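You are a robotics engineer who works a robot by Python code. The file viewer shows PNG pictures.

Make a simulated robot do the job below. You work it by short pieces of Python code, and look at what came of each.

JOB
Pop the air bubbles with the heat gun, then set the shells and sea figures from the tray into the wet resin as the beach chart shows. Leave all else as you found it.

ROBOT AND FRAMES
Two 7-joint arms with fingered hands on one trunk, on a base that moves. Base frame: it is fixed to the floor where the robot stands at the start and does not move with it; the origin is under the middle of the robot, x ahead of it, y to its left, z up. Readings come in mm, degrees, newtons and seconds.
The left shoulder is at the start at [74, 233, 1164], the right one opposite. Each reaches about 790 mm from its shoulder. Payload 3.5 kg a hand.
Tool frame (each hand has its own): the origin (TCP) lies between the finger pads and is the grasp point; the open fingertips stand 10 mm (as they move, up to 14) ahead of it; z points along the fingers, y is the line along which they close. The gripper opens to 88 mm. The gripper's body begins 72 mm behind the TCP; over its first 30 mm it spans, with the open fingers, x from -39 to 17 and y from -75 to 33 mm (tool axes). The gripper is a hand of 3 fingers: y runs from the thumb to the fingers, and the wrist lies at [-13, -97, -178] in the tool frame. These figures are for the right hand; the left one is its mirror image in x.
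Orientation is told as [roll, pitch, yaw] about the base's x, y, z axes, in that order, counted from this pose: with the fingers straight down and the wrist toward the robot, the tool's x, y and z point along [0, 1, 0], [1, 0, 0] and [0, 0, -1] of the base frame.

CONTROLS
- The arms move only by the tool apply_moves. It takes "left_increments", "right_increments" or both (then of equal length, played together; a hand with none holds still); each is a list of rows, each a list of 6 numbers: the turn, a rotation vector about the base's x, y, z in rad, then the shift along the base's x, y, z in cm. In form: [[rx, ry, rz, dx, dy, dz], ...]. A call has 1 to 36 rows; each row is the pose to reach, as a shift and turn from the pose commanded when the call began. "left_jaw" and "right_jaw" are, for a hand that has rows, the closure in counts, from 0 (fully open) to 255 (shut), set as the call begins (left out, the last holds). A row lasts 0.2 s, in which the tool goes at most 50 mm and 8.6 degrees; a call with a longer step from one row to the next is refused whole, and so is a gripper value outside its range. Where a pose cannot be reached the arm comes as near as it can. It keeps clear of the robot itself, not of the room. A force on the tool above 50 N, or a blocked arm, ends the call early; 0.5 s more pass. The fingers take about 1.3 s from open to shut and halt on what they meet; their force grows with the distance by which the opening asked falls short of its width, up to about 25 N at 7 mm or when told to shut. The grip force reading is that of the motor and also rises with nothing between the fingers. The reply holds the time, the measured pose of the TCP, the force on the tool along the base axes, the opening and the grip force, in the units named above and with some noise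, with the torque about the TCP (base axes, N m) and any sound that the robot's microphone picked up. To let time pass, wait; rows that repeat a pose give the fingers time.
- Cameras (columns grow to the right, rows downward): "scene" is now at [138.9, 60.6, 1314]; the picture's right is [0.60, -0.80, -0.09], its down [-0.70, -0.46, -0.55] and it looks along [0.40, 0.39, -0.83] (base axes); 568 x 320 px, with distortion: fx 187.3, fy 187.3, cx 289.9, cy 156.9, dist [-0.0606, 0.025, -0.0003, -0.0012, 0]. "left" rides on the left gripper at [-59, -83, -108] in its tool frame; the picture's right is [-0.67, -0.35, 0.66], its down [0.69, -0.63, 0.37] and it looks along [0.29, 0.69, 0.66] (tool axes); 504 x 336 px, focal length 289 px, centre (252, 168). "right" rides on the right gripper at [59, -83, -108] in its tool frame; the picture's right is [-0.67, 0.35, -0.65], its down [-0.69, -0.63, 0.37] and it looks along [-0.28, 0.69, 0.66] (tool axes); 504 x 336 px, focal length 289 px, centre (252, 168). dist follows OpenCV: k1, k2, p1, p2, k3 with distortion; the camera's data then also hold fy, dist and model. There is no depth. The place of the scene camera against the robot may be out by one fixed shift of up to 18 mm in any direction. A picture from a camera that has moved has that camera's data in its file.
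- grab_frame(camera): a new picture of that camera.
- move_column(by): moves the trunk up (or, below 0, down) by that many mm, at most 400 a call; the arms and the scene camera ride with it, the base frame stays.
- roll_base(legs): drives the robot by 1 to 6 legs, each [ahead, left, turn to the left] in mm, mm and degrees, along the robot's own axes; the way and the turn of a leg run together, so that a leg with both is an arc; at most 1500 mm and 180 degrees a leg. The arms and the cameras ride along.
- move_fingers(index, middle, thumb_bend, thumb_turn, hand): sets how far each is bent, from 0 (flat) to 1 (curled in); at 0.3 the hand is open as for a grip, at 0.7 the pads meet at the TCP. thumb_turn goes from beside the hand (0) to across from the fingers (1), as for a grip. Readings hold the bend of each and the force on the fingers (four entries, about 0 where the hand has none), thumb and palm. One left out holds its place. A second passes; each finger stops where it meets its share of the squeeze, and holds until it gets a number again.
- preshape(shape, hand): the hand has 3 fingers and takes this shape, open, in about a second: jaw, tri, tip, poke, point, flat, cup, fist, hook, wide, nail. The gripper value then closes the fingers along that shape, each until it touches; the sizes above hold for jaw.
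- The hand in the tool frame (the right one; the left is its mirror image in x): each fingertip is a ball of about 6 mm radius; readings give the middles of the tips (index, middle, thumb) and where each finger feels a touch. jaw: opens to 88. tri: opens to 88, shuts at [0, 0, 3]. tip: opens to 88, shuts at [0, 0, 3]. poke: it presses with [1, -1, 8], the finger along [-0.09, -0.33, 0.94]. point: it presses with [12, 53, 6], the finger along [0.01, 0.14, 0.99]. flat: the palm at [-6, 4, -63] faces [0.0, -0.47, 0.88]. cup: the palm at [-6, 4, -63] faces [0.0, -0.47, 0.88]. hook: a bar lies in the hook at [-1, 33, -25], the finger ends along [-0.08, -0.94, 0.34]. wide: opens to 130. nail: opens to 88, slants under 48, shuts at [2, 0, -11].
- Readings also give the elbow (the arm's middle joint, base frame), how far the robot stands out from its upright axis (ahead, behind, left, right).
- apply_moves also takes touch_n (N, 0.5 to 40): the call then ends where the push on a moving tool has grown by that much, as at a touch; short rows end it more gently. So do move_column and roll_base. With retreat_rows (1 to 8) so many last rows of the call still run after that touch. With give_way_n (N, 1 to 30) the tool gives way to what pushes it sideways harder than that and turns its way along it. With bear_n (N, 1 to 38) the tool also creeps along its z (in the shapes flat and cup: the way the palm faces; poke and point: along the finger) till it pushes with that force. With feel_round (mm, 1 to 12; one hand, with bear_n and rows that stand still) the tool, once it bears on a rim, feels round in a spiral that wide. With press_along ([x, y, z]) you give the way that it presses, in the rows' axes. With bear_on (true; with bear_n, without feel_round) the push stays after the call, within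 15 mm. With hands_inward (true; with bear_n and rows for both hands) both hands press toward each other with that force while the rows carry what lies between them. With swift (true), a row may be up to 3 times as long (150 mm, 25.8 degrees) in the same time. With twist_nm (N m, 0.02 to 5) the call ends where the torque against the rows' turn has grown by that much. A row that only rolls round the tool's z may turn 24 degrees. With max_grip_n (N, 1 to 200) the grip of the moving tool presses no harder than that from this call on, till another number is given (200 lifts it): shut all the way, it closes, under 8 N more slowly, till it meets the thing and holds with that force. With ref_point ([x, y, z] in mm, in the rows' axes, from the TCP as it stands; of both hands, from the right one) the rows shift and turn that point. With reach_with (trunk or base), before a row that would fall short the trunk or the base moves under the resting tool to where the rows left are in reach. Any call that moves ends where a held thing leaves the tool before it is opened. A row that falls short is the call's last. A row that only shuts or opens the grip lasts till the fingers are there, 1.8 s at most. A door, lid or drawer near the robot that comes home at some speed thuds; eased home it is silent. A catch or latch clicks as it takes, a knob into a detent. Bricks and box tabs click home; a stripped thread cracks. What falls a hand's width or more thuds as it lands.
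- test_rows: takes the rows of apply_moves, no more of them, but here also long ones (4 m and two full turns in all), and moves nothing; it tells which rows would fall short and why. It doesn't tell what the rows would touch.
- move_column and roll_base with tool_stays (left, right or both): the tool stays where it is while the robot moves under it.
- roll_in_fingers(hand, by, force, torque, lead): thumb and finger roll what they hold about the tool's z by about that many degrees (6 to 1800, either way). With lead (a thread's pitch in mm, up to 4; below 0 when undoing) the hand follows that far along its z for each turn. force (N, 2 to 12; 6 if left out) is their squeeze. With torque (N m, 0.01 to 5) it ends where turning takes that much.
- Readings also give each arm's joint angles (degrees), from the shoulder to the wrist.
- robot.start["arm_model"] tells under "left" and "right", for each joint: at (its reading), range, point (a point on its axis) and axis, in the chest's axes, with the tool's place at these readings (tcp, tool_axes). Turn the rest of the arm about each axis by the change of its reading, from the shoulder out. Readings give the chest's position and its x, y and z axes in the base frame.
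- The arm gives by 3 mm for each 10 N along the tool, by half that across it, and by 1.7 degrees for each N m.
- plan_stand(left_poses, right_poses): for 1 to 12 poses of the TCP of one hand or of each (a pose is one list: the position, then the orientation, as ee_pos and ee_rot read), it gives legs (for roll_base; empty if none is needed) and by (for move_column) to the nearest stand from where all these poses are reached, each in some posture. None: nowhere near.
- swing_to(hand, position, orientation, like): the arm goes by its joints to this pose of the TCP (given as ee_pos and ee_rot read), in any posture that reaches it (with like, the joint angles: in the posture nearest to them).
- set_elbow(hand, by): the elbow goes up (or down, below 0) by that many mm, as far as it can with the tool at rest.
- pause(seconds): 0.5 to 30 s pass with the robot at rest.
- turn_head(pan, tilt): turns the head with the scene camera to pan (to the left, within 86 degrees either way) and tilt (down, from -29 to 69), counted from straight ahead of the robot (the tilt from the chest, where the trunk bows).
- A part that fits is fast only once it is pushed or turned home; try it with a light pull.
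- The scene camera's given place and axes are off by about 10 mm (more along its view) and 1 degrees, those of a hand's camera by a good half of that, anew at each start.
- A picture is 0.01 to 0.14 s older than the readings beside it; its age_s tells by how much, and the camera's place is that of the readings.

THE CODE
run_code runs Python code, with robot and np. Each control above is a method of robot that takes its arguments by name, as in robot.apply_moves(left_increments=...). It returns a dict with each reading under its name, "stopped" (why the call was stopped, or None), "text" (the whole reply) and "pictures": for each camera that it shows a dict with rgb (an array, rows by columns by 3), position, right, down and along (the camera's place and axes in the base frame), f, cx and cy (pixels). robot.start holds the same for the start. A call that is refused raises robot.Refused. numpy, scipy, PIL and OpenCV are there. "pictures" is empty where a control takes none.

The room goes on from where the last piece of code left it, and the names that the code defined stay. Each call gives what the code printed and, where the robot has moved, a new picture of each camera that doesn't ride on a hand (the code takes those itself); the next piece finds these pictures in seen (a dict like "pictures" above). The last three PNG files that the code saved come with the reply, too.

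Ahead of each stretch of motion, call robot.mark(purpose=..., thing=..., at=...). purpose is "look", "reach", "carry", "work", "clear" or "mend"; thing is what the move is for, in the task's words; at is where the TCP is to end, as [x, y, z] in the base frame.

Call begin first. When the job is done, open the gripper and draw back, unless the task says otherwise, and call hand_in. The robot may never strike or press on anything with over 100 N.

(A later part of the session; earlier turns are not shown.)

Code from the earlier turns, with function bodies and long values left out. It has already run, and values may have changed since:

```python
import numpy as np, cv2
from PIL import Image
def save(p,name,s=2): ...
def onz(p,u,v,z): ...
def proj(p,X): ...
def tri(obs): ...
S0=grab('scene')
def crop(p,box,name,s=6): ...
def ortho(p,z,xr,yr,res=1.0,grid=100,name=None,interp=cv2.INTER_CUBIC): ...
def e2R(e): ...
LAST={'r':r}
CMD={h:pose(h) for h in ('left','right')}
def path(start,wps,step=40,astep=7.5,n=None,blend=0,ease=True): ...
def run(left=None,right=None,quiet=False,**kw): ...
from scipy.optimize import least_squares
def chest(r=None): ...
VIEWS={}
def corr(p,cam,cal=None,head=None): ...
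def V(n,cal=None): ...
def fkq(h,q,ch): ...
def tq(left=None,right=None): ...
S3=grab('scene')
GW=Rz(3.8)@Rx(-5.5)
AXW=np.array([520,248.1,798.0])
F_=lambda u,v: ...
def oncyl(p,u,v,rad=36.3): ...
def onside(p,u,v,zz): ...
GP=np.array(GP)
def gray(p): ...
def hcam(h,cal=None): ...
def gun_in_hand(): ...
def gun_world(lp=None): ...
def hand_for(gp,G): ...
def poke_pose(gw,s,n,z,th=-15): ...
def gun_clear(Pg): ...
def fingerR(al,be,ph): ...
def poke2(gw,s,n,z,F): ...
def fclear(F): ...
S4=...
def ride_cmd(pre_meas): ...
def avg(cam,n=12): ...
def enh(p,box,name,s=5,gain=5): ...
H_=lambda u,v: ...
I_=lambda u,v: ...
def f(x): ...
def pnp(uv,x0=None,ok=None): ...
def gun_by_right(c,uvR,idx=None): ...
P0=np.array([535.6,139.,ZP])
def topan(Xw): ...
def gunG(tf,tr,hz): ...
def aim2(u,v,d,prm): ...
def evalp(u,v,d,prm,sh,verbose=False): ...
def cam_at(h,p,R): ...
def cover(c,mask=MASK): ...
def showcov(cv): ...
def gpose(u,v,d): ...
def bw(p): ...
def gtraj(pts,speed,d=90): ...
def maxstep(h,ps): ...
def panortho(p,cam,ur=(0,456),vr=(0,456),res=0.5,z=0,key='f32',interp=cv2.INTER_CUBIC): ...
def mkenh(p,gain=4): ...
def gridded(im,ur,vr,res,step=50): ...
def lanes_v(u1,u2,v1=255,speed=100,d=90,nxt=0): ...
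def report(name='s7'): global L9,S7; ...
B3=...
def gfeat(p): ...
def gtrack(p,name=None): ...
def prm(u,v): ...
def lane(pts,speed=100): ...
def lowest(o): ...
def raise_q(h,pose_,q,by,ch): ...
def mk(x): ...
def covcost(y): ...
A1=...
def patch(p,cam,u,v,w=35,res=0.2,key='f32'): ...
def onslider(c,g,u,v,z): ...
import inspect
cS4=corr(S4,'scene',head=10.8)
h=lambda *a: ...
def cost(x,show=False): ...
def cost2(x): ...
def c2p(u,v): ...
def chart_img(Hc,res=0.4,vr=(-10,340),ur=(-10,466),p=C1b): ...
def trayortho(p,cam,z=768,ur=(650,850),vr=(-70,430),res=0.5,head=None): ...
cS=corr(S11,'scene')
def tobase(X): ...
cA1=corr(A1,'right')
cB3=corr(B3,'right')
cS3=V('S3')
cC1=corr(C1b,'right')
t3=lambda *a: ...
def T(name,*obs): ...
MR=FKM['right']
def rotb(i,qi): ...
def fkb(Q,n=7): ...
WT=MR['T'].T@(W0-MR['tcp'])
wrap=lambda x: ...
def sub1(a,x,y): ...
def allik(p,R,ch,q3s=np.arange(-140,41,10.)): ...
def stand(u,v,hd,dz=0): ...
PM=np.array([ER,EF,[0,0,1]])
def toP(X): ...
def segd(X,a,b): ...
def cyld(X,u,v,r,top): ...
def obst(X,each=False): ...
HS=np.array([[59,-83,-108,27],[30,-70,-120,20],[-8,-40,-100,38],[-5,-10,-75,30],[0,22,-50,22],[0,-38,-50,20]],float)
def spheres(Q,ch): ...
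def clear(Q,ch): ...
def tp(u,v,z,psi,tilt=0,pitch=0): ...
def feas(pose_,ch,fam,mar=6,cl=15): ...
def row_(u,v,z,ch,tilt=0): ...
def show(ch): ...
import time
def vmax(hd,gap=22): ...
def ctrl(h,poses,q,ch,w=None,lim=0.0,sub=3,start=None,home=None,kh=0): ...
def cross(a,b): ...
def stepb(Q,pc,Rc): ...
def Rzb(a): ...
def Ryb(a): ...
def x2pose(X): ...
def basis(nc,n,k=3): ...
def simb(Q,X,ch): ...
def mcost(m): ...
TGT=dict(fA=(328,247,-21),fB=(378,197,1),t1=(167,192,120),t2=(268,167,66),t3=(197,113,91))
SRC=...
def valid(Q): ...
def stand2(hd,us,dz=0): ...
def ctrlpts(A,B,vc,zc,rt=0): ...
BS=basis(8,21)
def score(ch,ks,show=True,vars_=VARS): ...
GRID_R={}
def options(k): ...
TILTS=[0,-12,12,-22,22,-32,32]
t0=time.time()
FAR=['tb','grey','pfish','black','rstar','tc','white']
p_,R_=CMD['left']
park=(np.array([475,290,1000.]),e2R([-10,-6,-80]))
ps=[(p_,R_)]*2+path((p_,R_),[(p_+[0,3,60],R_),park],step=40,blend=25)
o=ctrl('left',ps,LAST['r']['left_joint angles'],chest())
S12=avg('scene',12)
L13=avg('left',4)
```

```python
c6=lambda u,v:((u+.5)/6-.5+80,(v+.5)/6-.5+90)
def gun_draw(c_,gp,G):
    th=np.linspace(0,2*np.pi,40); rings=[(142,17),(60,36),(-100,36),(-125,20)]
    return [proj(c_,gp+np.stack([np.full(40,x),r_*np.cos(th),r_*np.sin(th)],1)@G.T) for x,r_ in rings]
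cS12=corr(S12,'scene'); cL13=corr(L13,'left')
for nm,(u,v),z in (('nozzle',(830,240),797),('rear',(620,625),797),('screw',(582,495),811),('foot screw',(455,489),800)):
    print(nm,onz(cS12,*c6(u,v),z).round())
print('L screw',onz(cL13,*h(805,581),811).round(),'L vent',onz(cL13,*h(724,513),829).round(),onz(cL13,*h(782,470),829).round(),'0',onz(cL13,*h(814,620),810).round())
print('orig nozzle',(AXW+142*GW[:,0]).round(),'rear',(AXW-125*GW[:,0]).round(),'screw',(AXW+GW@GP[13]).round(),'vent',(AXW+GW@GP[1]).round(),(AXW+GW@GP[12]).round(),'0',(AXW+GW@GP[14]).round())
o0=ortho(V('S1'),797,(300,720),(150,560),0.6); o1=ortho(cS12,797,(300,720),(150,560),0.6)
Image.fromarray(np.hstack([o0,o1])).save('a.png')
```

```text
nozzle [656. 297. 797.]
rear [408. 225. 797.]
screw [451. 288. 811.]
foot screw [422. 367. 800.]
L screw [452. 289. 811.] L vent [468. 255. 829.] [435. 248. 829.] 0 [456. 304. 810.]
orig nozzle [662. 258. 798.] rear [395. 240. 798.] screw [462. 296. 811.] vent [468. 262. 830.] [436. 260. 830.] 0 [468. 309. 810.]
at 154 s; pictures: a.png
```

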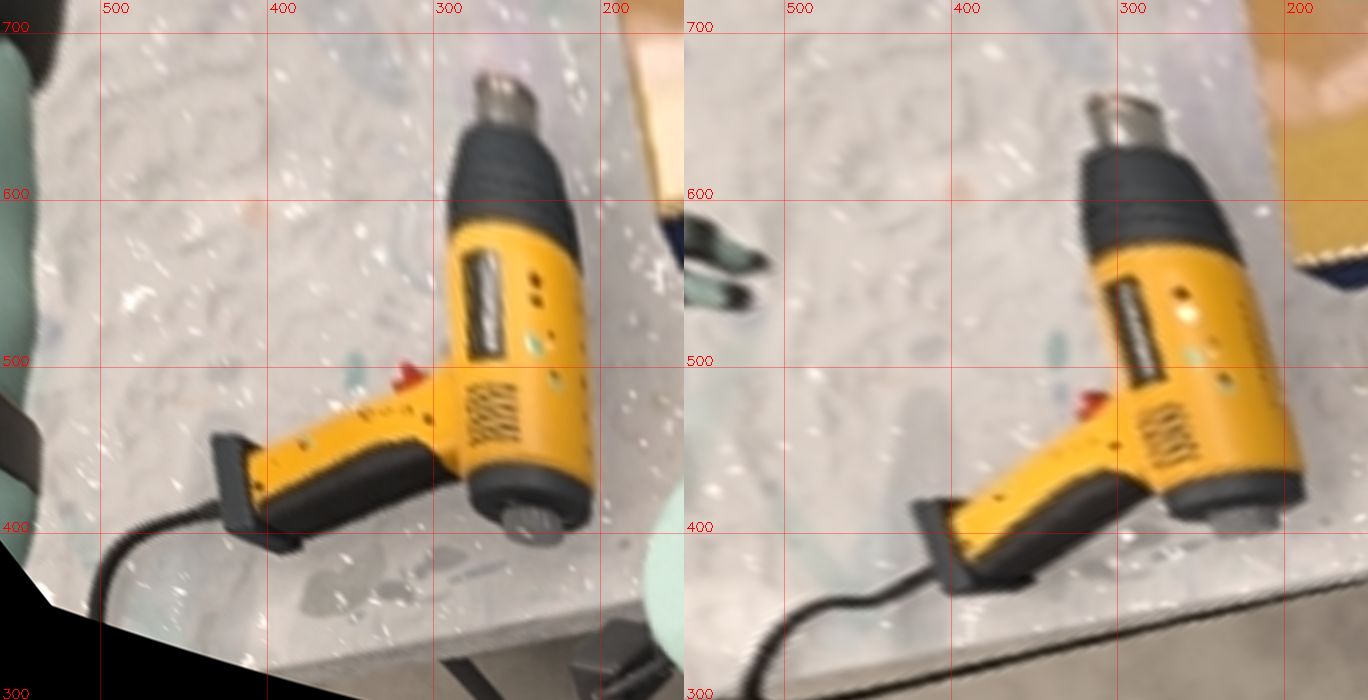

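```python
KIND=dict(f1='fish',f2='fish',pfish='fish',fA='fish',fB='fish',ta='tur',tb='tur',tc='tur',t1='tur',t2='tur',t3='tur',ostar='star',rstar='star',grey='peb',black='peb',glass='glass',boat='boat',purple='shell',scallop='shell',white='shell',dollar='disc')
DISC=dict(fish=[(-7,0,9.5),(0,0,10),(7,0,9.5),(-23,0,9)],tur=[(2,0,13.5),(-2,0,13.5),(20,0,5),(4,21,5),(4,-21,5),(-18,12,4.5),(-18,-12,4.5)],
 star=[(0,0,9)]+[(r_*np.cos(np.radians(72*i)),r_*np.sin(np.radians(72*i)),w_) for i in range(5) for r_,w_ in ((13,5),(20,4))],peb=[(5,0,12.5),(-5,0,12.5)],glass=[(5,0,13),(-5,0,13)],boat=[(-14,0,11),(0,0,11),(12,0,10)],shell=[(0,0,20)],disc=[(0,0,20)])
def discs(k,P_):
    D=np.array(DISC[KIND[k]],float); c_,s_=np.cos(np.radians(P_[2])),np.sin(np.radians(P_[2])); return np.c_[P_[0]+D[:,0]*c_-D[:,1]*s_,P_[1]+D[:,0]*s_+D[:,1]*c_,D[:,2]]
def halfw(k,g_):
    kd=KIND[k]; cr=abs(np.cos(np.radians(g_)))>0.7
    return dict(fish=10,tur=13 if cr else 21,star=11,peb=12.5 if cr else 18,glass=12 if cr else 17,boat=10.5 if cr else 23,shell=20,disc=20)[kd]
def fingerpts(k,A):
    hw=halfw(k,A[3]-SRC[k][2])+4.5+6; d=np.array([-np.sin(np.radians(A[3])),np.cos(np.radians(A[3]))]); return np.array(A[:2])+np.outer([1,-1],d*hw)
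def blockers(k,A):
    F=fingerpts(k,A); ul=674+0.066*(F[:,1]+55); ur=790+0.066*(F[:,1]+60)
    if min((F[:,0]-ul).min(),(ur-F[:,0]).min(),(508-F[:,1]).min())<6.5: return None
    return frozenset(j for j in SRC if j!=k and (np.linalg.norm(discs(j,SRC[j])[None,:,:2]-F[:,None],axis=-1)-discs(j,SRC[j])[:,2]).min()<10)
def pen(k,A): return 0.12*abs(A[4])+(2 if k=='glass' and abs(np.cos(np.radians(A[3]-SRC[k][2])))<0.7 else 0)
RV=[(210,975,0),(250,1030,1),(250,1030,-1)]
def optab(ks,ch):
    T_={}
    for k in ks:
        for t,A,B in options(k):
            bl=blockers(k,A)
            if bl is None: continue
            dA,dB=[np.linalg.norm(ch[1].T@(p+R@WT-ch[0])-[45,-232,25]) for p,R in (tp(*A),tp(*B))]
            if dA>600 or dB>597: continue
            if (k,A) not in T_:
                Q=allik(*tp(*A),ch,np.arange(-130,-9,15.)); Q=Q[valid(Q)] if len(Q) else Q; Q=Q[clear(Q,ch)>22] if len(Q) else Q
                T_[(k,A)]=dict(bl=bl,Q=Q,to=[])
            T_[(k,A)]['to'].append((t,B))
    return {a:b for a,b in T_.items() if len(b['Q'])}
def carries(jobs,T_,ch):
    """jobs: (state,key,q,cost,how)"""
    Qs=[];As=[];Bs=[];I=[]
    for j,(s,key,q,c,how) in enumerate(jobs):
        for t,B in T_[key]['to']:
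            if t not in s['used']: Qs.append(q);As.append(key[1]);Bs.append(B);I.append((j,t,B))
    if not I: return []
    Qs=np.array(Qs);As=np.array(As,float);Bs=np.array(Bs,float); out=[]
    for vi,vr in enumerate(RV):
        Qe,m=simb(Qs,BS@ctrlpts(As,Bs,*vr),ch); c=mcost(m)
        for i in np.nonzero(c<80)[0]:
            j,t,B=I[i]; s,key,q,c0,how=jobs[j]
            out.append(dict(done=s['done']|{key[0]},used=s['used']|{t},q=Qe[i],X=B,cost=c0+c[i]+pen(*key)-BON.get(key[0],0),hist=s['hist']+[dict(k=key[0],t=t,A=key[1],B=B,how=how,cv=vi,qA=q,qB=Qe[i],c=round(c[i]),cl=round(m['cl'][i]),mar=round(m['mar'][i]),ez=round(m['ez'][i]))]))
    return out
def prune(S,n):
    S.sort(key=lambda s:s['cost']); seen=set(); cnt={}; out=[]
    for s in S:
        key=(s['done'],s['used'],s['hist'][-1]['k'],tuple((s['q'][[2,4,6]]/25).round())); g_=(s['done'],s['q'][5]>0)
        if key in seen or cnt.get(g_,0)>=5: continue
        seen.add(key); cnt[g_]=cnt.get(g_,0)+1; out.append(s)
        if len(out)>=n: break
    return out
def returns(S,T_,ch):
    Qs=[];As=[];Bs=[];I=[]
    for si,s in enumerate(S):
        for key,e in T_.items():
            if key[0] in s['done'] or not e['bl']<=s['done']: continue
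            A=np.array(key[1],float); d=wrap(A[3]-s['X'][3])
            for dd in ([d] if abs(d)<150 else [d,d-360*np.sign(d)]):
                A2=A.copy(); A2[3]=s['X'][3]+dd; Qs.append(s['q']);As.append(A2);Bs.append(s['X']);I.append((si,key))
    if not I: return []
    Qs=np.array(Qs);As=np.array(As,float);Bs=np.array(Bs,float); jobs={}
    for vi,vr in enumerate(RV):
        Qe,m=simb(Qs,(BS@ctrlpts(As,Bs,*vr))[:,::-1],ch); c=mcost(m)
        for i in np.nonzero(c<70)[0]:
            si,key=I[i]; kk=(si,key,tuple((Qe[i][[2,4]]/14).round())); J_=(S[si],key,Qe[i],S[si]['cost']+c[i],dict(rv=vi,dpsi=As[i,3]-Bs[i,3],c=round(c[i]),cl=round(m['cl'][i]),mar=round(m['mar'][i])))
            if kk not in jobs or jobs[kk][3]>J_[3]: jobs[kk]=J_
    return list(jobs.values())
def showplan(s):
    print('cost',round(s['cost']))
    for e in s['hist']: print('  ',e['k'],e['t'],'psi',round(e['A'][3]),round(e['B'][3]),'tilt',e['A'][4],e['how'],'| cv',e['cv'],'c',e['c'],'cl',e['cl'],'mar',e['mar'],e['qA'].round().astype(int),e['qB'].round().astype(int))
BON=dict(f1=25,f2=12,scallop=14,glass=10,ta=8,dollar=6,purple=0,ostar=0,tb=20,pfish=15,black=12,rstar=10,white=8,tc=14,grey=0)
def beam(S,T_,ch,levels,n=50,swing=None,first=False):
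    for l in range(levels):
        jobs=[] if first and l==0 else returns(S,T_,ch)
        if (first and l==0) or swing:
            best={}
            for s in S: best.setdefault((s['done'],s['used']),s)
            for s in list(best.values())[:6]:
                for key,e in T_.items():
                    if key[0] in s['done'] or not e['bl']<=s['done']: continue
                    for q in e['Q']: jobs.append((s,key,q,s['cost']+(0 if first and l==0 else swing)+15+np.abs(q-s['q']).max()/25,'swing'))
        jobs.sort(key=lambda j:j[3]-BON.get(j[1][0],0)); 
        S=prune(carries(jobs[:2500],T_,ch),n); print(l,len(jobs),len(S),round(S[0]['cost']) if S else None)
        if not S: break
    return S
chA=chest(); NEAR=['f1','f2','glass','ta','purple','dollar','ostar','scallop']
TA=optab(NEAR,chA); print(len(TA),{k:sum(a[0]==k for a in TA) for k in NEAR}); print([(a[0],a[1][3],set(b['bl'])) for a,b in TA.items() if a[0] in('f1','f2','ta','glass')])
s0=dict(done=frozenset(),used=frozenset(),q=np.array(LAST['r']['right_joint angles']),X=None,cost=0,hist=[])
t0=time.time(); SA=beam([s0],TA,chA,8,n=40,swing=35,first=True); print(time.time()-t0)
for s in SA[:3]: showplan(s)
```

```text
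22 {'f1': 3, 'f2': 1, 'glass': 2, 'ta': 1, 'purple': 3, 'dollar': 5, 'ostar': 5, 'scallop': 2}
[('f1', 85, set()), ('f1', 85, set()), ('f1', 85, set()), ('f2', 42, set()), ('glass', 3, {'boat'}), ('glass', -177, {'boat'}), ('ta', 92, {'purple'})]
0 230 32 29
1 1542 40 54
2 1178 40 82
3 904 40 110
4 541 40 152
5 405 31 193
6 175 10 248
7 0 0 None
24.57152247428894
at 154 s; pictures: none, as the robot has not moved
```

```python
for a in TA:
    if a[0]=='glass': TA[a]['bl']=frozenset()
t0=time.time(); SA=beam([s0],TA,chA,8,n=60,swing=30,first=True); print(time.time()-t0)
for s in SA[:4]: showplan(s)
for psi in (-97,83,-7,173):
  for ti in (0,-15,15):
    Q=allik(*tp(770,50,771,psi,ti),chA,np.arange(-130,-9,15.)); Q=Q[valid(Q)]; c_=clear(Q,chA); print(psi,ti,[(int(q[2]),int(q[4]),int(q[5]),int(q[6]),int(x)) for q,x in zip(Q,c_) if x>10])
```

```text
0 257 40 25
1 1876 60 54
2 1576 60 79
3 1241 60 110
4 836 60 152
5 616 60 190
6 436 34 226
7 181 10 278
35.70415639877319
cost 278
   purple purple psi 30 165 tilt 0 swing | cv 0 c 19 cl 54 mar 40 [  66   84 -100   81  -27   22  102] [ 100   35 -106   64  -71  105   18]
   ta t2 psi 92 66 tilt 0 {'rv': 0, 'dpsi': np.float64(-73.0), 'c': 15, 'cl': 45, 'mar': 20} | cv 0 c 15 cl 54 mar 12 [  72   66 -101   53  -46   78   40] [ 110   30 -116   81  -59   20  160]
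   dollar dollar psi 60 120 tilt 0 {'rv': 0, 'dpsi': np.float64(-6.0), 'c': 15, 'cl': 79, 'mar': 12} | cv 0 c 17 cl 54 mar 41 [ 70  62 -97  45 -36  61  68] [103  20 -99  78 -55  51 100]
   glass glass psi -177 -133 tilt 0 {'rv': 0, 'dpsi': np.float64(63.0), 'c': 27, 'cl': 39, 'mar': 10} | cv 0 c 17 cl 54 mar 14 [  85   71 -122   79  -89   93  -21] [ 108   -6 -117   32  -95  134  -46]
   ostar ostar psi -73 -134 tilt 0 {'rv': 0, 'dpsi': np.float64(60.0), 'c': 16, 'cl': 59, 'mar': 17} | cv 0 c 14 cl 54 mar 17 [  90   57 -127   68 -122   61  -75] [ 108   24 -108   83  -94  113  -14]
   f1 fA psi 85 -21 tilt 0 swing | cv 1 c 31 cl 32 mar 15 [  6  68 -10  94 129 -87 -60] [ 85  21 -73  68  73 -99 119]
   f2 fB psi 42 1 tilt 0 {'rv': 0, 'dpsi': np.float64(63.0), 'c': 36, 'cl': 23, 'mar': 38} | cv 1 c 21 cl 39 mar 32 [ 18  88 -43  99 123 -30 -43] [ 80  41 -74  96  69 -87 103]
   scallop scallop psi 0 25 tilt 0 {'rv': 0, 'dpsi': np.float64(-1.0), 'c': 13, 'cl': 67, 'mar': 41} | cv 0 c 21 cl 54 mar 13 [ 55  60 -59  51  95 -38   9] [ 97 -10 -80  66  71 -85 103]
cost 280
   purple purple psi 30 165 tilt 0 swing | cv 0 c 19 cl 54 mar 40 [  66   84 -100   81  -27   22  102] [ 100   35 -106   64  -71  105   18]
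   ta t3 psi 92 91 tilt 0 {'rv': 0, 'dpsi': np.float64(-73.0), 'c': 15, 'cl': 45, 'mar': 20} | cv 0 c 17 cl 54 mar 43 [  72   66 -101   53  -46   78   40] [ 105   22 -104   74  -55   36  128]
   glass glass psi -177 -133 tilt 0 {'rv': 0, 'dpsi': np.float64(92.0), 'c': 28, 'cl': 39, 'mar': 9} | cv 0 c 17 cl 54 mar 15 [  85   72 -120   79  -90   93  -21] [ 108   -6 -116   32  -96  134  -46]
   ostar ostar psi -73 -62 tilt 0 {'rv': 0, 'dpsi': np.float64(60.0), 'c': 16, 'cl': 59, 'mar': 18} | cv 0 c 14 cl 54 mar 18 [  90   57 -126   68 -123   62  -75] [ 118   24 -114  108 -121  100  -45]
   dollar dollar psi 0 -60 tilt 0 {'rv': 0, 'dpsi': np.float64(62.0), 'c': 13, 'cl': 56, 'mar': 19} | cv 0 c 17 cl 54 mar 14 [  84   71 -118   81 -134   15 -111] [ 123   -9 -110   66 -108  106  -62]
   f1 fA psi 85 -21 tilt 0 swing | cv 1 c 31 cl 32 mar 15 [  6  68 -10  94 129 -87 -60] [ 85  21 -73  68  73 -99 119]
   f2 fB psi 42 1 tilt 0 {'rv': 0, 'dpsi': np.float64(63.0), 'c': 36, 'cl': 23, 'mar': 38} | cv 1 c 21 cl 39 mar 32 [ 18  88 -43  99 123 -30 -43] [ 80  41 -74  96  69 -87 103]
   scallop scallop psi 0 25 tilt 0 {'rv': 0, 'dpsi': np.float64(-1.0), 'c': 13, 'cl': 67, 'mar': 41} | cv 0 c 21 cl 54 mar 13 [ 55  60 -59  51  95 -38   9] [ 97 -10 -80  66  71 -85 103]
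cost 280
   glass glass psi -177 -133 tilt 0 swing | cv 0 c 17 cl 54 mar 18 [  81   73 -115   79  -94   96  -21] [ 107   -5 -113   32 -101  136  -46]
   purple purple psi -150 -15 tilt 0 {'rv': 0, 'dpsi': np.float64(-17.0), 'c': 16, 'cl': 64, 'mar': 19} | cv 0 c 19 cl 54 mar 16 [  83   51 -118   48 -102  104  -54] [ 114   43 -118  117 -148   76  -75]
   ostar ostar psi -73 -62 tilt 0 {'rv': 0, 'dpsi': np.float64(-58.0), 'c': 13, 'cl': 60, 'mar': 20} | cv 0 c 14 cl 54 mar 21 [  88   58 -123   68 -126   64  -77] [ 116   25 -112  109 -125  103  -47]
   dollar dollar psi 0 -60 tilt 0 {'rv': 0, 'dpsi': np.float64(62.0), 'c': 13, 'cl': 56, 'mar': 23} | cv 0 c 17 cl 54 mar 14 [  83   72 -116   81 -133   15 -114] [ 121   -9 -108   66 -112  109  -63]
   f1 fA psi 85 -21 tilt 0 swing | cv 1 c 31 cl 32 mar 15 [  6  68 -10  94 129 -87 -60] [ 85  21 -73  68  73 -99 119]
   f2 fB psi 42 1 tilt 0 {'rv': 0, 'dpsi': np.float64(63.0), 'c': 36, 'cl': 23, 'mar': 38} | cv 1 c 21 cl 39 mar 32 [ 18  88 -43  99 123 -30 -43] [ 80  41 -74  96  69 -87 103]
   scallop scallop psi 0 25 tilt 0 {'rv': 0, 'dpsi': np.float64(-1.0), 'c': 13, 'cl': 67, 'mar': 41} | cv 0 c 21 cl 54 mar 13 [ 55  60 -59  51  95 -38   9] [ 97 -10 -80  66  71 -85 103]
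   ta t2 psi 92 66 tilt 0 {'rv': 0, 'dpsi': np.float64(67.0), 'c': 22, 'cl': 45, 'mar': 14} | cv 2 c 29 cl 32 mar 10 [ 48  61 -46  53 144 -96 -75] [ 81  32 -71  81  95 -57  13]
cost 284
   glass glass psi -177 -133 tilt 0 swing | cv 0 c 17 cl 54 mar 18 [  81   73 -115   79  -94   96  -21] [ 107   -5 -113   32 -101  136  -46]
   purple purple psi -150 -15 tilt 0 {'rv': 0, 'dpsi': np.float64(-17.0), 'c': 16, 'cl': 64, 'mar': 19} | cv 0 c 19 cl 54 mar 16 [  83   51 -118   48 -102  104  -54] [ 114   43 -118  117 -148   76  -75]
   ostar ostar psi -73 -62 tilt 0 {'rv': 0, 'dpsi': np.float64(-58.0), 'c': 13, 'cl': 60, 'mar': 20} | cv 0 c 14 cl 54 mar 21 [  88   58 -123   68 -126   64  -77] [ 116   25 -112  109 -125  103  -47]
   dollar dollar psi 0 -60 tilt 0 {'rv': 0, 'dpsi': np.float64(62.0), 'c': 13, 'cl': 56, 'mar': 23} | cv 0 c 17 cl 54 mar 14 [  83   72 -116   81 -133   15 -114] [ 121   -9 -108   66 -112  109  -63]
   f2 fB psi 42 1 tilt 0 swing | cv 0 c 16 cl 45 mar 33 [ 27  91 -55 100 130 -26 -49] [ 82  42 -76  96  69 -85 104]
   ta t2 psi 92 66 tilt 0 {'rv': 0, 'dpsi': np.float64(91.0), 'c': 19, 'cl': 45, 'mar': 13} | cv 0 c 23 cl 37 mar 10 [ 49  62 -50  53 146 -94 -76] [ 82  33 -73  81  96 -55  13]
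   scallop scallop psi 0 25 tilt 0 {'rv': 0, 'dpsi': np.float64(-66.0), 'c': 16, 'cl': 63, 'mar': 41} | cv 0 c 21 cl 54 mar 14 [ 60  62 -70  51 101 -34   8] [101  -9 -85  66  75 -81 105]
   f1 fA psi 85 -21 tilt 0 swing | cv 1 c 31 cl 32 mar 15 [  6  68 -10  94 129 -87 -60] [ 85  21 -73  68  73 -99 119]
-97 0 [(-130, -133, 79, -45, 11), (-115, -141, 88, -52, 11), (-100, -149, 96, -59, 11), (-85, -156, 103, -66, 11), (-25, 152, 140, -113, 11), (-10, 127, 149, -135, 11)]
-97 -15 [(-130, -118, 85, -68, 32), (-115, -129, 95, -73, 32), (-100, -140, 104, -79, 32), (-85, -150, 113, -86, 32), (-130, 110, -85, 160, 16), (-115, 107, -95, 163, 16), (-100, 105, -104, 166, 17)]
-97 15 [(-130, -153, 79, -24, 17), (-115, -158, 86, -32, 16), (-25, 156, 123, -89, 11), (-10, 139, 129, -109, 15), (-130, 71, -79, -159, 17), (-115, 71, -86, -162, 17), (-100, 71, -92, -164, 17), (-85, 71, -98, -167, 17), (-10, 52, -129, 164, 17)]
83 0 []
83 -15 []
83 15 []
-7 0 [(-55, -156, 32, -115, 39), (-40, -152, 35, -125, 39), (-25, -150, 41, -138, 39), (-10, -150, 51, -155, 39), (-130, 6, -25, 124, 39), (-115, 14, -26, 113, 39), (-100, 21, -27, 103, 39), (-85, 27, -28, 96, 39), (-70, 33, -29, 88, 39), (-55, 39, -32, 81, 39), (-40, 45, -35, 73, 39), (-25, 51, -41, 63, 39), (-10, 56, -51, 51, 39)]
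-7 -15 [(-130, 23, -48, 115, 42), (-115, 26, -49, 108, 42), (-100, 29, -51, 102, 42), (-85, 32, -52, 97, 42), (-70, 35, -54, 91, 42), (-55, 37, -56, 86, 42), (-40, 40, -59, 79, 42), (-25, 42, -64, 69, 42), (-10, 44, -71, 56, 42)]
-7 15 []
173 0 [(-130, -72, 96, -26, 58), (-115, -86, 103, -25, 58), (-100, -98, 110, -25, 58), (-85, -111, 117, -27, 58), (-70, -125, 126, -31, 58), (-55, -142, 137, -38, 58), (-115, 158, -103, -140, 58), (-100, 152, -110, -134, 58), (-85, 147, -117, -128, 58), (-70, 143, -126, -121, 58), (-55, 141, -137, -114, 58), (-40, 141, -151, -104, 58)]
173 -15 [(-130, -63, 103, -47, 39), (-115, -76, 107, -45, 39), (-100, -89, 113, -44, 39), (-85, -101, 119, -44, 39), (-70, -115, 126, -47, 39), (-55, -131, 135, -51, 39), (-40, -151, 147, -60, 39), (-85, 159, -119, -143, 39), (-70, 154, -126, -137, 39), (-55, 150, -135, -129, 39), (-40, 147, -147, -120, 39)]
173 15 [(-130, -83, 96, -9, 75), (-115, -97, 104, -9, 78), (-100, -111, 113, -11, 81), (-85, -125, 122, -15, 82), (-70, -140, 132, -21, 81), (-130, 155, -96, -130, 75), (-115, 148, -104, -123, 78), (-100, 143, -113, -117, 81), (-85, 139, -122, -110, 82), (-70, 137, -132, -104, 81), (-55, 136, -145, -95, 80)]
at 154 s; pictures: none, as the robot has not moved
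```

```python
def overlay(name,out,s=2):
    v=VIEWS[name]; c_=V(name); r_=v['r']; X,rad=spheres(np.array([r_['right_joint angles']]),chest(r_)); Xw=X[0]@PM+[P0[0],P0[1],0]
    im=cv2.resize(v['p']['rgb'],None,fx=s,fy=s,interpolation=cv2.INTER_CUBIC)
    for x,r0 in zip(Xw,rad):
        d=x-c_['position']; L=np.linalg.norm(d); d/=L
        if L<r0*1.2 or d@c_['along']<0.35: continue
        a=np.cross(d,[0,0,1.]); a/=np.linalg.norm(a); b=np.cross(d,a); th=np.linspace(0,2*np.pi,60); sn=r0/L
        D=d*np.sqrt(1-sn*sn)+sn*(np.outer(np.cos(th),a)+np.outer(np.sin(th),b)); D=D[D@c_['along']>0.4]
        if len(D): cv2.polylines(im,[((proj(c_,c_['position']+100*D)+.5)*s).astype(np.int32)],False,(255,0,0),1)
    Image.fromarray(im).save(out)
overlay('S3','a.png'); overlay('S5','b.png')
crop(L13,(130,0,240,90),'c.png',9)
```

```text
at 154 s; pictures: a.png, b.png, c.png
```

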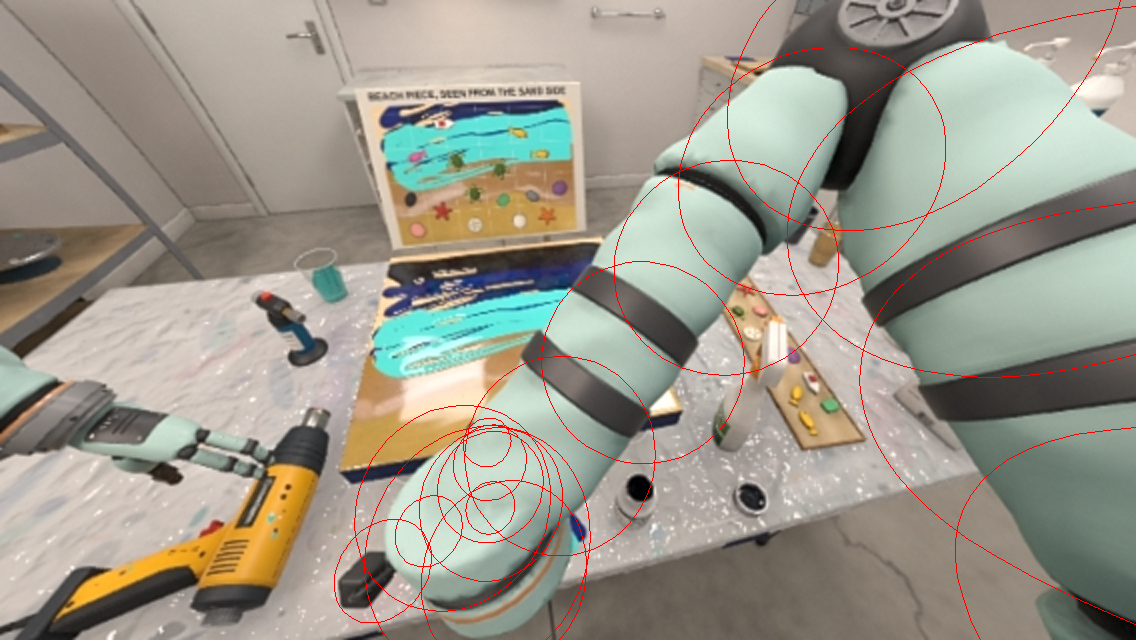

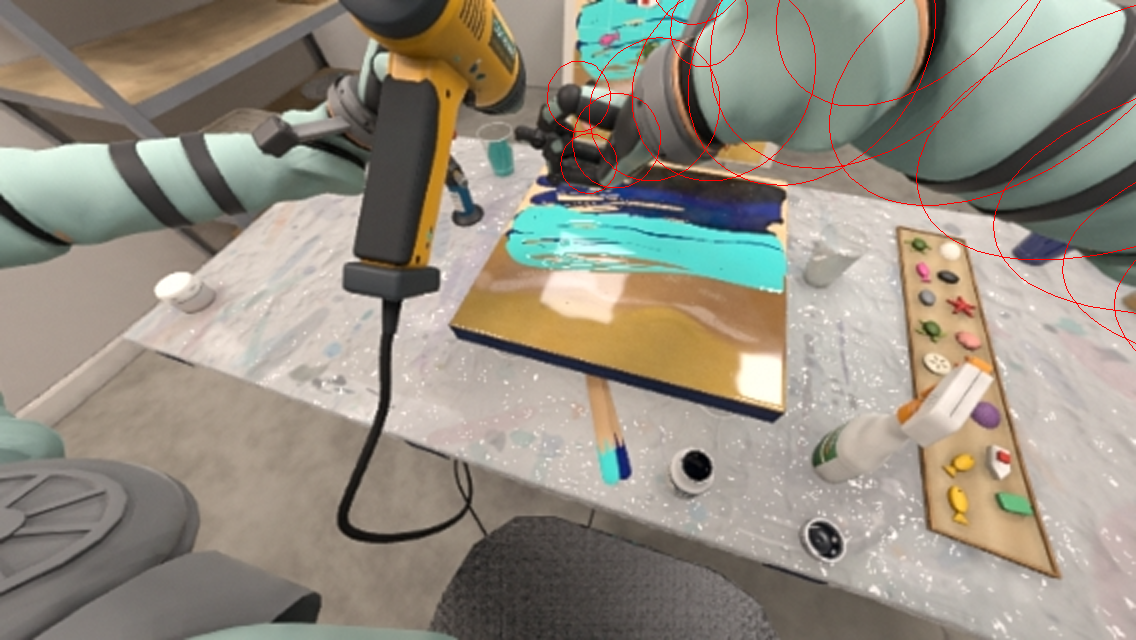

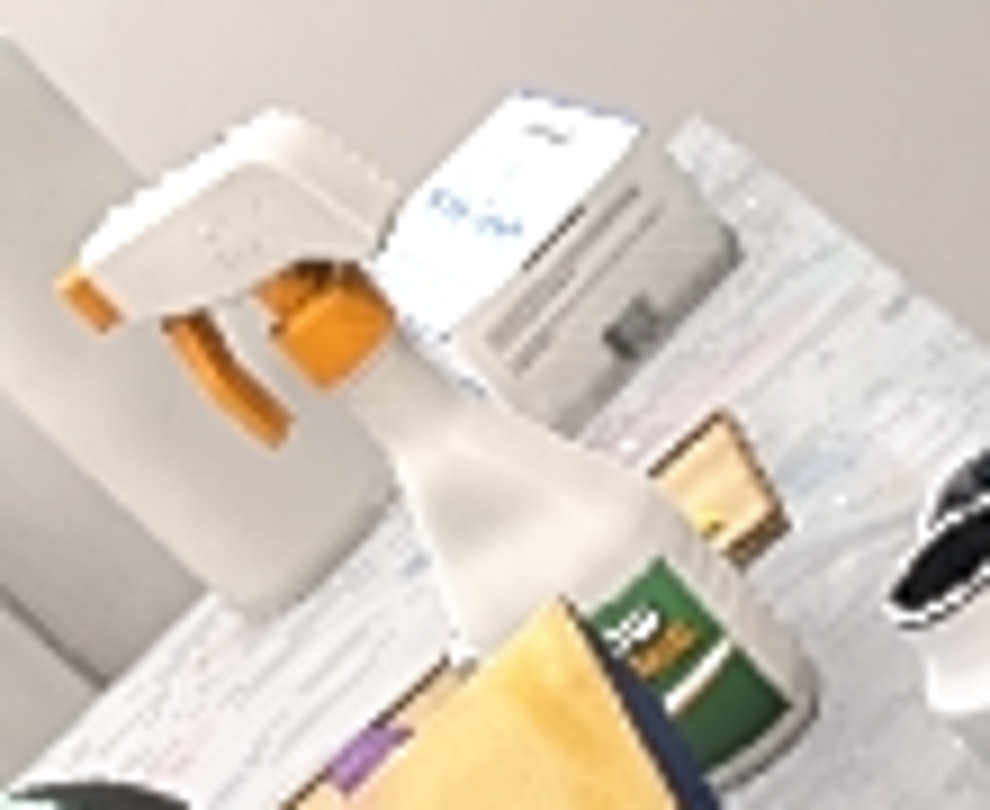

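```python
def axes_over(p,c_,r_,hand,out,s=3,box=None):
    a,B_,P,Ax=fkq(hand,r_[hand+'_joint angles'],chest(r_)); W=P[5]
    im=cv2.resize(p['rgb'],None,fx=s,fy=s,interpolation=cv2.INTER_CUBIC)
    for i,col in ((4,(255,0,0)),(5,(0,0,255)),(6,(0,160,0))):
        ts=np.arange(-100,101,20); uv=((proj(c_,W+np.outer(ts,Ax[i]))+.5)*s).astype(int)
        for t,x in zip(ts,uv): cv2.circle(im,tuple(map(int,x)),2,col,-1); cv2.putText(im,str(t),(int(x[0])+3,int(x[1])),0,0.4,col,1)
    if box: im=im[box[1]*s:box[3]*s,box[0]*s:box[2]*s]
    Image.fromarray(im).save(out)
    print(np.linalg.norm(W-c_['position']))
axes_over(S3,V('S3'),VIEWS['S3']['r'],'right','a.png',5,(150,150,350,320))
axes_over(S4,cS4,VIEWS['R3']['r'],'right','b.png',4,(100,20,360,200))
axes_over(S0,V('S0'),VIEWS['S0']['r'],'right','c.png',4,(310,130,568,320))
c9=lambda u,v:((u+.5)/9-.5+130,(v+.5)/9-.5)
print('box bottom',[toP(onz(cL13,*c9(u,v),759)).round() for u,v in ((745,255),(575,445))],[toP(onz(cS3,*h(u,v),759)).round() for u,v in ((893,393),(957,449))])
for z in (830,850,870): print(z,[toP(onz(cL13,*c9(u,v),z)).round()[:2] for u,v in ((645,130),(455,335),(520,92))])
print('roll',toP(onz(cL13,*c9(330,570),759)))
for z in (985,): print('head',toP(tri([(cL13,*c9(65,285)),(cS,*t3(1494,533))])[0]),toP(tri([(cL13,*c9(275,112)),(cS,*t3(1445,625))])[0]),toP(tri([(cL13,*c9(395,215)),(cS,*t3(1390,650))])[0]))
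```

```text
216.34935246736043
203.66522707728643
213.43086179433982
box bottom [array([ 934., -111.,  759.]), array([910.,  -6., 759.])] [array([924.,   5., 759.]), array([ 943., -113.,  759.])]
830 [array([ 897., -110.]), array([879.,  -1.]), array([1095.,  -85.])]
850 [array([ 814., -106.]), array([797.,  -6.]), array([998., -83.])]
870 [array([ 731., -103.]), array([716., -10.]), array([901., -82.])]
roll [1029.33427714  122.88518115  759.        ]
head [599.49608983  54.52308987 978.80141484] [555.60858839 -22.29437118 979.85645055] [550.87661132 -27.98679936 943.2651043 ]
at 154 s; pictures: a.png, b.png, c.png
```

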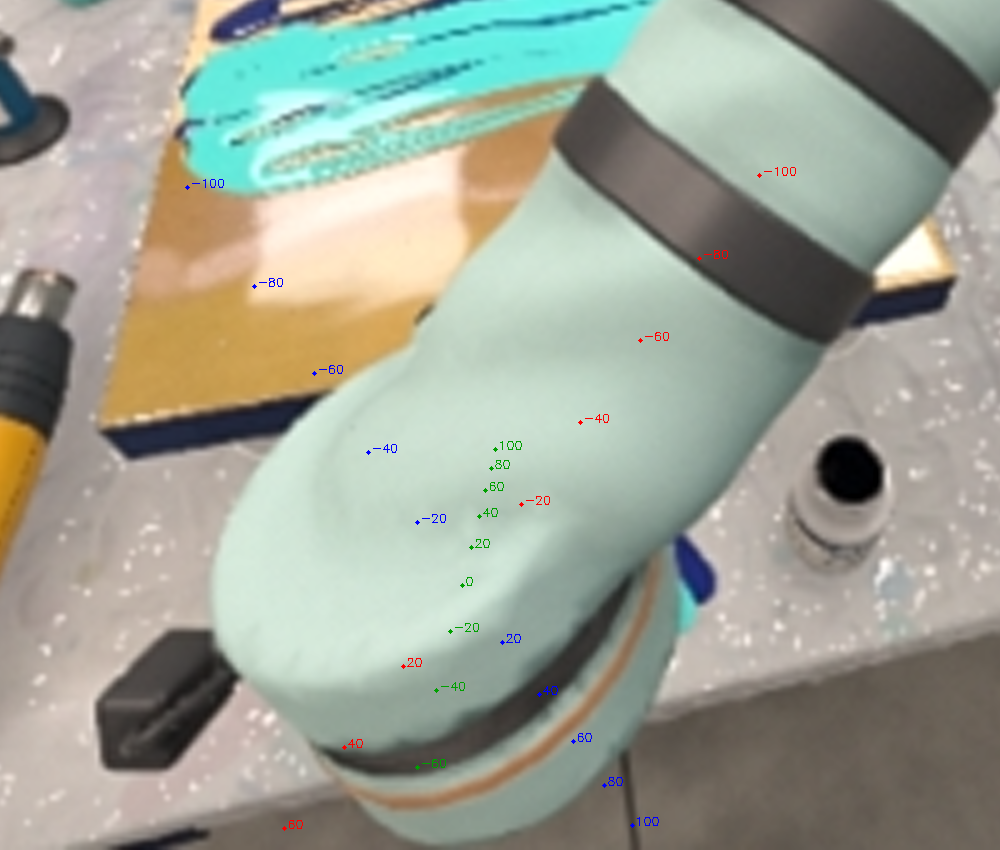

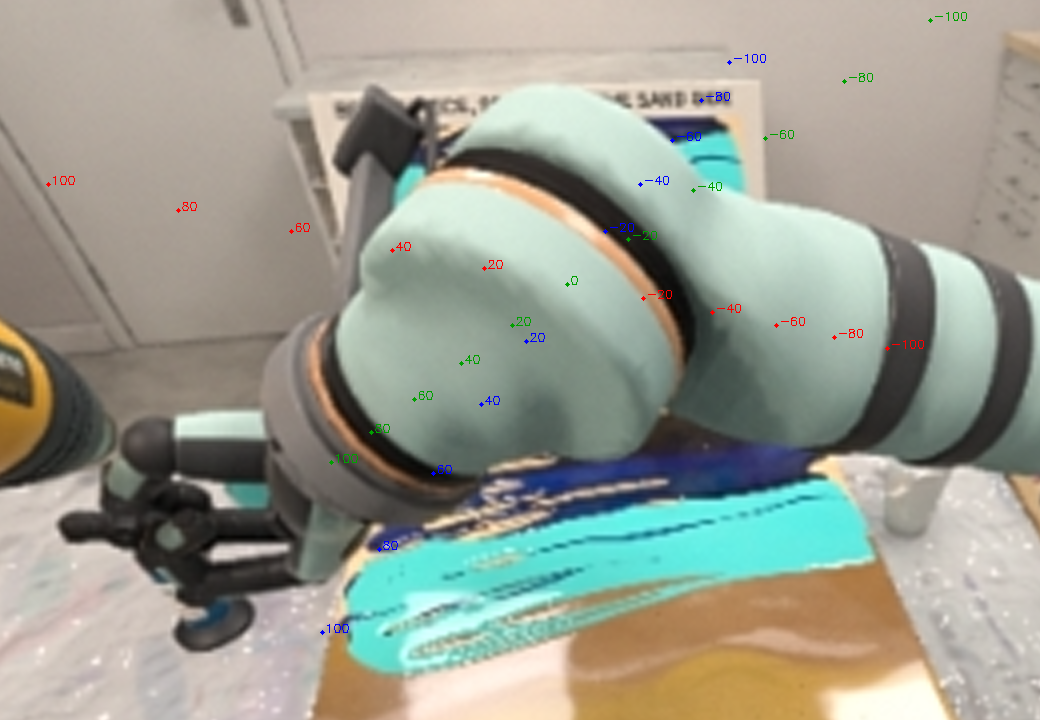

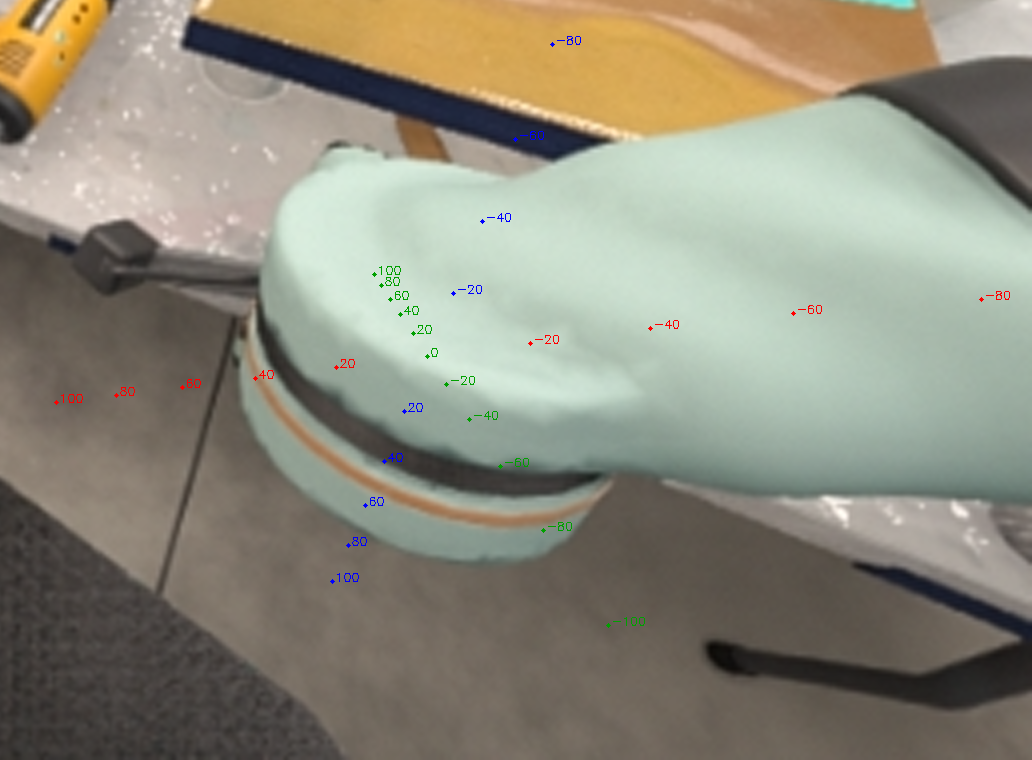

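```python
def boxd(X,lo,hi): return np.linalg.norm(np.maximum(0,np.maximum(np.array(lo)-X,X-np.array(hi))),axis=-1)
def obst(X,each=False):
    d=dict(bottle=np.minimum(np.minimum(cyld(X,570,-3,38,880),cyld(X,570,-3,20,960)),segd(X,(557,-20,966),(591,43,970))-21),
      cup=cyld(X,556,337,43,863),roll=cyld(X,1080,125,65,1050),box=boxd(X,(910,-125,700),(1170,25,830)),cups=np.minimum(cyld(X,947,509,50,880),cyld(X,1050,480,50,880)),jar=cyld(X,368,-85,36,855),
      panel=boxd(X,(0,0,700),(456,456,869)),
      chart=np.linalg.norm(np.maximum(0,np.stack([np.abs(X[...,0]-215)-212,475+0.33*np.clip(X[...,2]-877,0,290)-X[...,1],X[...,2]-1165],-1)),axis=-1))
    return d if each else np.min(list(d.values()),0)
def spheres(Q,ch):
    cp,cR=ch; R,t,P,Ax=fkb(Q); S=P[:,1];E=P[:,3];W=P[:,5]
    pts=[S+(E-S)*f for f in (0,.25,.5,.75,1)]+[E+(W-E)*f for f in (.2,.4,.6,.8,1)]+[W+20*Ax[:,5],W-20*Ax[:,5],W+55*Ax[:,6]]
    rad=[70,65,65,65,65,54,47,44,43,57,46,46,42]
    tcp=R@MR['tcp']+t; Rt=R@MR['T']
    for s in HS: pts.append(tcp+Rt@s[:3]); rad.append(s[3])
    return toP(np.stack(pts,1)@cR.T+cp),np.array(rad,float)
def mcost(m):
    c=m['rows']+0.025*np.maximum(0,60-m['cl'])**2+0.08*np.maximum(0,14-m['mar'])**2+0.02*np.maximum(0,m['jm']-16)**2+0.005*np.maximum(0,40-m['selfc'])**2
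    return np.where((m['mar']<3)|(m['cl']<26)|(m['err']>25)|(m['jm']>45),1e4,c)
NEAR=['f1','f2','glass','ta','purple','dollar','ostar']
RES={}
t0=time.time()
for st in ((313,-376,0,0),(400,-376,0,0),(460,-376,0,0),(430,-392,10,0)):
    ch_=stand(*st); T_=optab(NEAR,ch_)
    for a in T_:
        if a[0]=='glass': T_[a]['bl']=frozenset()
    import io,contextlib
    with contextlib.redirect_stdout(io.StringIO()): S_=beam([s0],T_,ch_,7,n=40,swing=30,first=True)
    RES[st]=(T_,S_); print(st,time.time()-t0)
    if S_: showplan(S_[0])
```

```text
(313, -376, 0, 0) 40.27861833572388
cost 190
   f1 fB psi 85 1 tilt 0 swing | cv 0 c 19 cl 50 mar 15 [ 20  84 -40  94 142 -65 -76] [ 81  41 -76  95  69 -85 103]
   purple purple psi 30 -15 tilt 0 {'rv': 0, 'dpsi': np.float64(29.0), 'c': 13, 'cl': 77, 'mar': 39} | cv 0 c 16 cl 54 mar 30 [ 37  80 -55  79 125 -34 -36] [  84   48  -84  116   77 -105  140]
   ostar ostar psi -1 10 tilt 0 {'rv': 0, 'dpsi': np.float64(14.0), 'c': 13, 'cl': 81, 'mar': 31} | cv 0 c 15 cl 53 mar 17 [ 53  73 -69  72  83 -30  30] [ 80  49 -82 130  67 -99 124]
   dollar dollar psi 30 30 tilt 0 {'rv': 0, 'dpsi': np.float64(20.0), 'c': 14, 'cl': 70, 'mar': 17} | cv 0 c 18 cl 54 mar 36 [ 49  68 -59  67 118 -40 -27] [ 91  19 -85 104  68 -86 108]
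   ta t2 psi 92 66 tilt 0 {'rv': 0, 'dpsi': np.float64(62.0), 'c': 19, 'cl': 74, 'mar': 10} | cv 0 c 19 cl 54 mar 8 [ 52  62 -56  52 150 -92 -79] [ 86  33 -79  80  99 -50  12]
   f2 fA psi 42 -21 tilt 0 {'rv': 0, 'dpsi': np.float64(-24.0), 'c': 16, 'cl': 80, 'mar': 26} | cv 0 c 17 cl 54 mar 28 [ 37  92 -67 100 136 -23 -55] [ 94  22 -87  67  81 -89 121]
   glass glass psi 3 47 tilt 0 {'rv': 0, 'dpsi': np.float64(24.0), 'c': 20, 'cl': 65, 'mar': 31} | cv 0 c 25 cl 54 mar 32 [ 43 101 -85 113   7 -18 102] [ 91  38 -89 105  68 -56  71]
(400, -376, 0, 0) 86.1208393573761
cost 166
   glass glass psi 3 47 tilt 0 swing | cv 0 c 19 cl 54 mar 20 [ 46  95 -85 125  17 -39 104] [ 92  22 -85  91  71 -61  72]
   f1 fB psi 85 1 tilt 0 {'rv': 0, 'dpsi': np.float64(38.0), 'c': 18, 'cl': 55, 'mar': 20} | cv 0 c 18 cl 54 mar 24 [ 39  85 -64 107 132 -47 -67] [ 96  27 -91  83  75 -78 111]
   f2 fA psi 42 -21 tilt 0 {'rv': 0, 'dpsi': np.float64(41.0), 'c': 14, 'cl': 80, 'mar': 32} | cv 0 c 16 cl 54 mar 27 [ 54  89 -86 112  80 -14   2] [ 99   4 -91  44  86 -85 115]
   ostar ostar psi -1 10 tilt 0 {'rv': 0, 'dpsi': np.float64(20.0), 'c': 14, 'cl': 81, 'mar': 29} | cv 0 c 15 cl 54 mar 28 [ 66  71 -87  84  60 -33  67] [ 98  32 -95 118  73 -93 136]
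   purple purple psi 30 -15 tilt 0 {'rv': 0, 'dpsi': np.float64(20.0), 'c': 14, 'cl': 69, 'mar': 28} | cv 0 c 14 cl 54 mar 24 [ 59  82 -85  94  98 -18  -4] [100  32 -97 105  84 -97 148]
   dollar dollar psi 0 60 tilt 0 {'rv': 0, 'dpsi': np.float64(15.0), 'c': 12, 'cl': 56, 'mar': 25} | cv 0 c 18 cl 54 mar 33 [ 68  68 -88  90  53 -40  78] [ 98  10 -88  84  75 -54  63]
   ta t2 psi 92 66 tilt 0 {'rv': 0, 'dpsi': np.float64(32.0), 'c': 17, 'cl': 80, 'mar': 14} | cv 0 c 16 cl 54 mar 13 [ 55  63 -63  69 144 -76 -71] [ 94  18 -86  65 103 -46  12]
(460, -376, 0, 0) 131.9259376525879
cost 170
   f2 fB psi 42 1 tilt 0 swing | cv 0 c 15 cl 54 mar 27 [ 44  82 -70 117  60 -28  28] [ 93  16 -84  72  74 -84 108]
   f1 fA psi 85 -21 tilt 15 {'rv': 0, 'dpsi': np.float64(84.0), 'c': 16, 'cl': 57, 'mar': 23} | cv 0 c 21 cl 50 mar 23 [ 40  71 -57 102 131 -67 -42] [ 97   1 -89  44  77 -73 123]
   purple purple psi 30 -15 tilt 0 {'rv': 0, 'dpsi': np.float64(51.0), 'c': 14, 'cl': 84, 'mar': 27} | cv 0 c 14 cl 54 mar 24 [ 60  78 -84 101  68 -23  30] [102  21 -96  95  88 -98 148]
   ostar ostar psi -1 10 tilt 0 {'rv': 0, 'dpsi': np.float64(14.0), 'c': 13, 'cl': 81, 'mar': 24} | cv 0 c 15 cl 54 mar 36 [ 67  67 -86  89  54 -42  80] [101  21 -94 108  76 -93 136]
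   glass glass psi 3 47 tilt 0 {'rv': 0, 'dpsi': np.float64(-7.0), 'c': 16, 'cl': 68, 'mar': 14} | cv 0 c 18 cl 54 mar 14 [ 54  88 -91 130  22 -54 111] [ 98  11 -88  78  75 -58  70]
   ta t2 psi 92 66 tilt 0 {'rv': 0, 'dpsi': np.float64(45.0), 'c': 15, 'cl': 82, 'mar': 22} | cv 0 c 16 cl 54 mar 20 [ 55  60 -62  76 136 -71 -63] [ 95   5 -83  49 106 -49   8]
   dollar dollar psi 30 30 tilt 0 {'rv': 0, 'dpsi': np.float64(-36.0), 'c': 15, 'cl': 80, 'mar': 30} | cv 0 c 18 cl 54 mar 14 [ 70  64 -89  85  81 -25  23] [108  -9 -93  66  80 -68 100]
(430, -392, 10, 0) 176.10950589179993
cost 172
   glass glass psi 3 47 tilt 0 swing | cv 0 c 19 cl 54 mar 14 [  51  101 -100  130    4  -44  125] [ 89  29 -83  94  70 -65  77]
   f1 fB psi 85 1 tilt 0 {'rv': 0, 'dpsi': np.float64(38.0), 'c': 18, 'cl': 55, 'mar': 16} | cv 0 c 18 cl 54 mar 19 [ 35  95 -70 113 139 -33 -77] [ 91  36 -86  87  74 -85 115]
   f2 fA psi 42 -21 tilt 0 {'rv': 0, 'dpsi': np.float64(41.0), 'c': 16, 'cl': 80, 'mar': 26} | cv 0 c 17 cl 54 mar 26 [ 40  97 -78 118  43 -11  40] [ 96  14 -90  50  87 -89 122]
   ostar ostar psi -1 10 tilt 0 {'rv': 0, 'dpsi': np.float64(20.0), 'c': 14, 'cl': 81, 'mar': 39} | cv 0 c 15 cl 54 mar 26 [ 61  82 -88  92  50 -33  82] [ 96  38 -95 120  75 -97 142]
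   purple purple psi 30 -15 tilt 0 {'rv': 0, 'dpsi': np.float64(20.0), 'c': 14, 'cl': 69, 'mar': 26} | cv 0 c 14 cl 54 mar 18 [ 56  92 -90 101  73  -9  21] [  98   39  -97  108   86 -102  154]
   dollar dollar psi 0 60 tilt 0 {'rv': 0, 'dpsi': np.float64(15.0), 'c': 12, 'cl': 56, 'mar': 19} | cv 0 c 18 cl 54 mar 40 [ 64  78 -89  97  47 -41  91] [ 96  17 -88  86  73 -57  69]
   ta t2 psi 92 66 tilt 0 {'rv': 0, 'dpsi': np.float64(32.0), 'c': 18, 'cl': 80, 'mar': 12} | cv 0 c 16 cl 54 mar 11 [ 48  76 -66  78 148 -65 -75] [ 93  28 -87  70  99 -44  20]
at 154 s; pictures: none, as the robot has not moved
```

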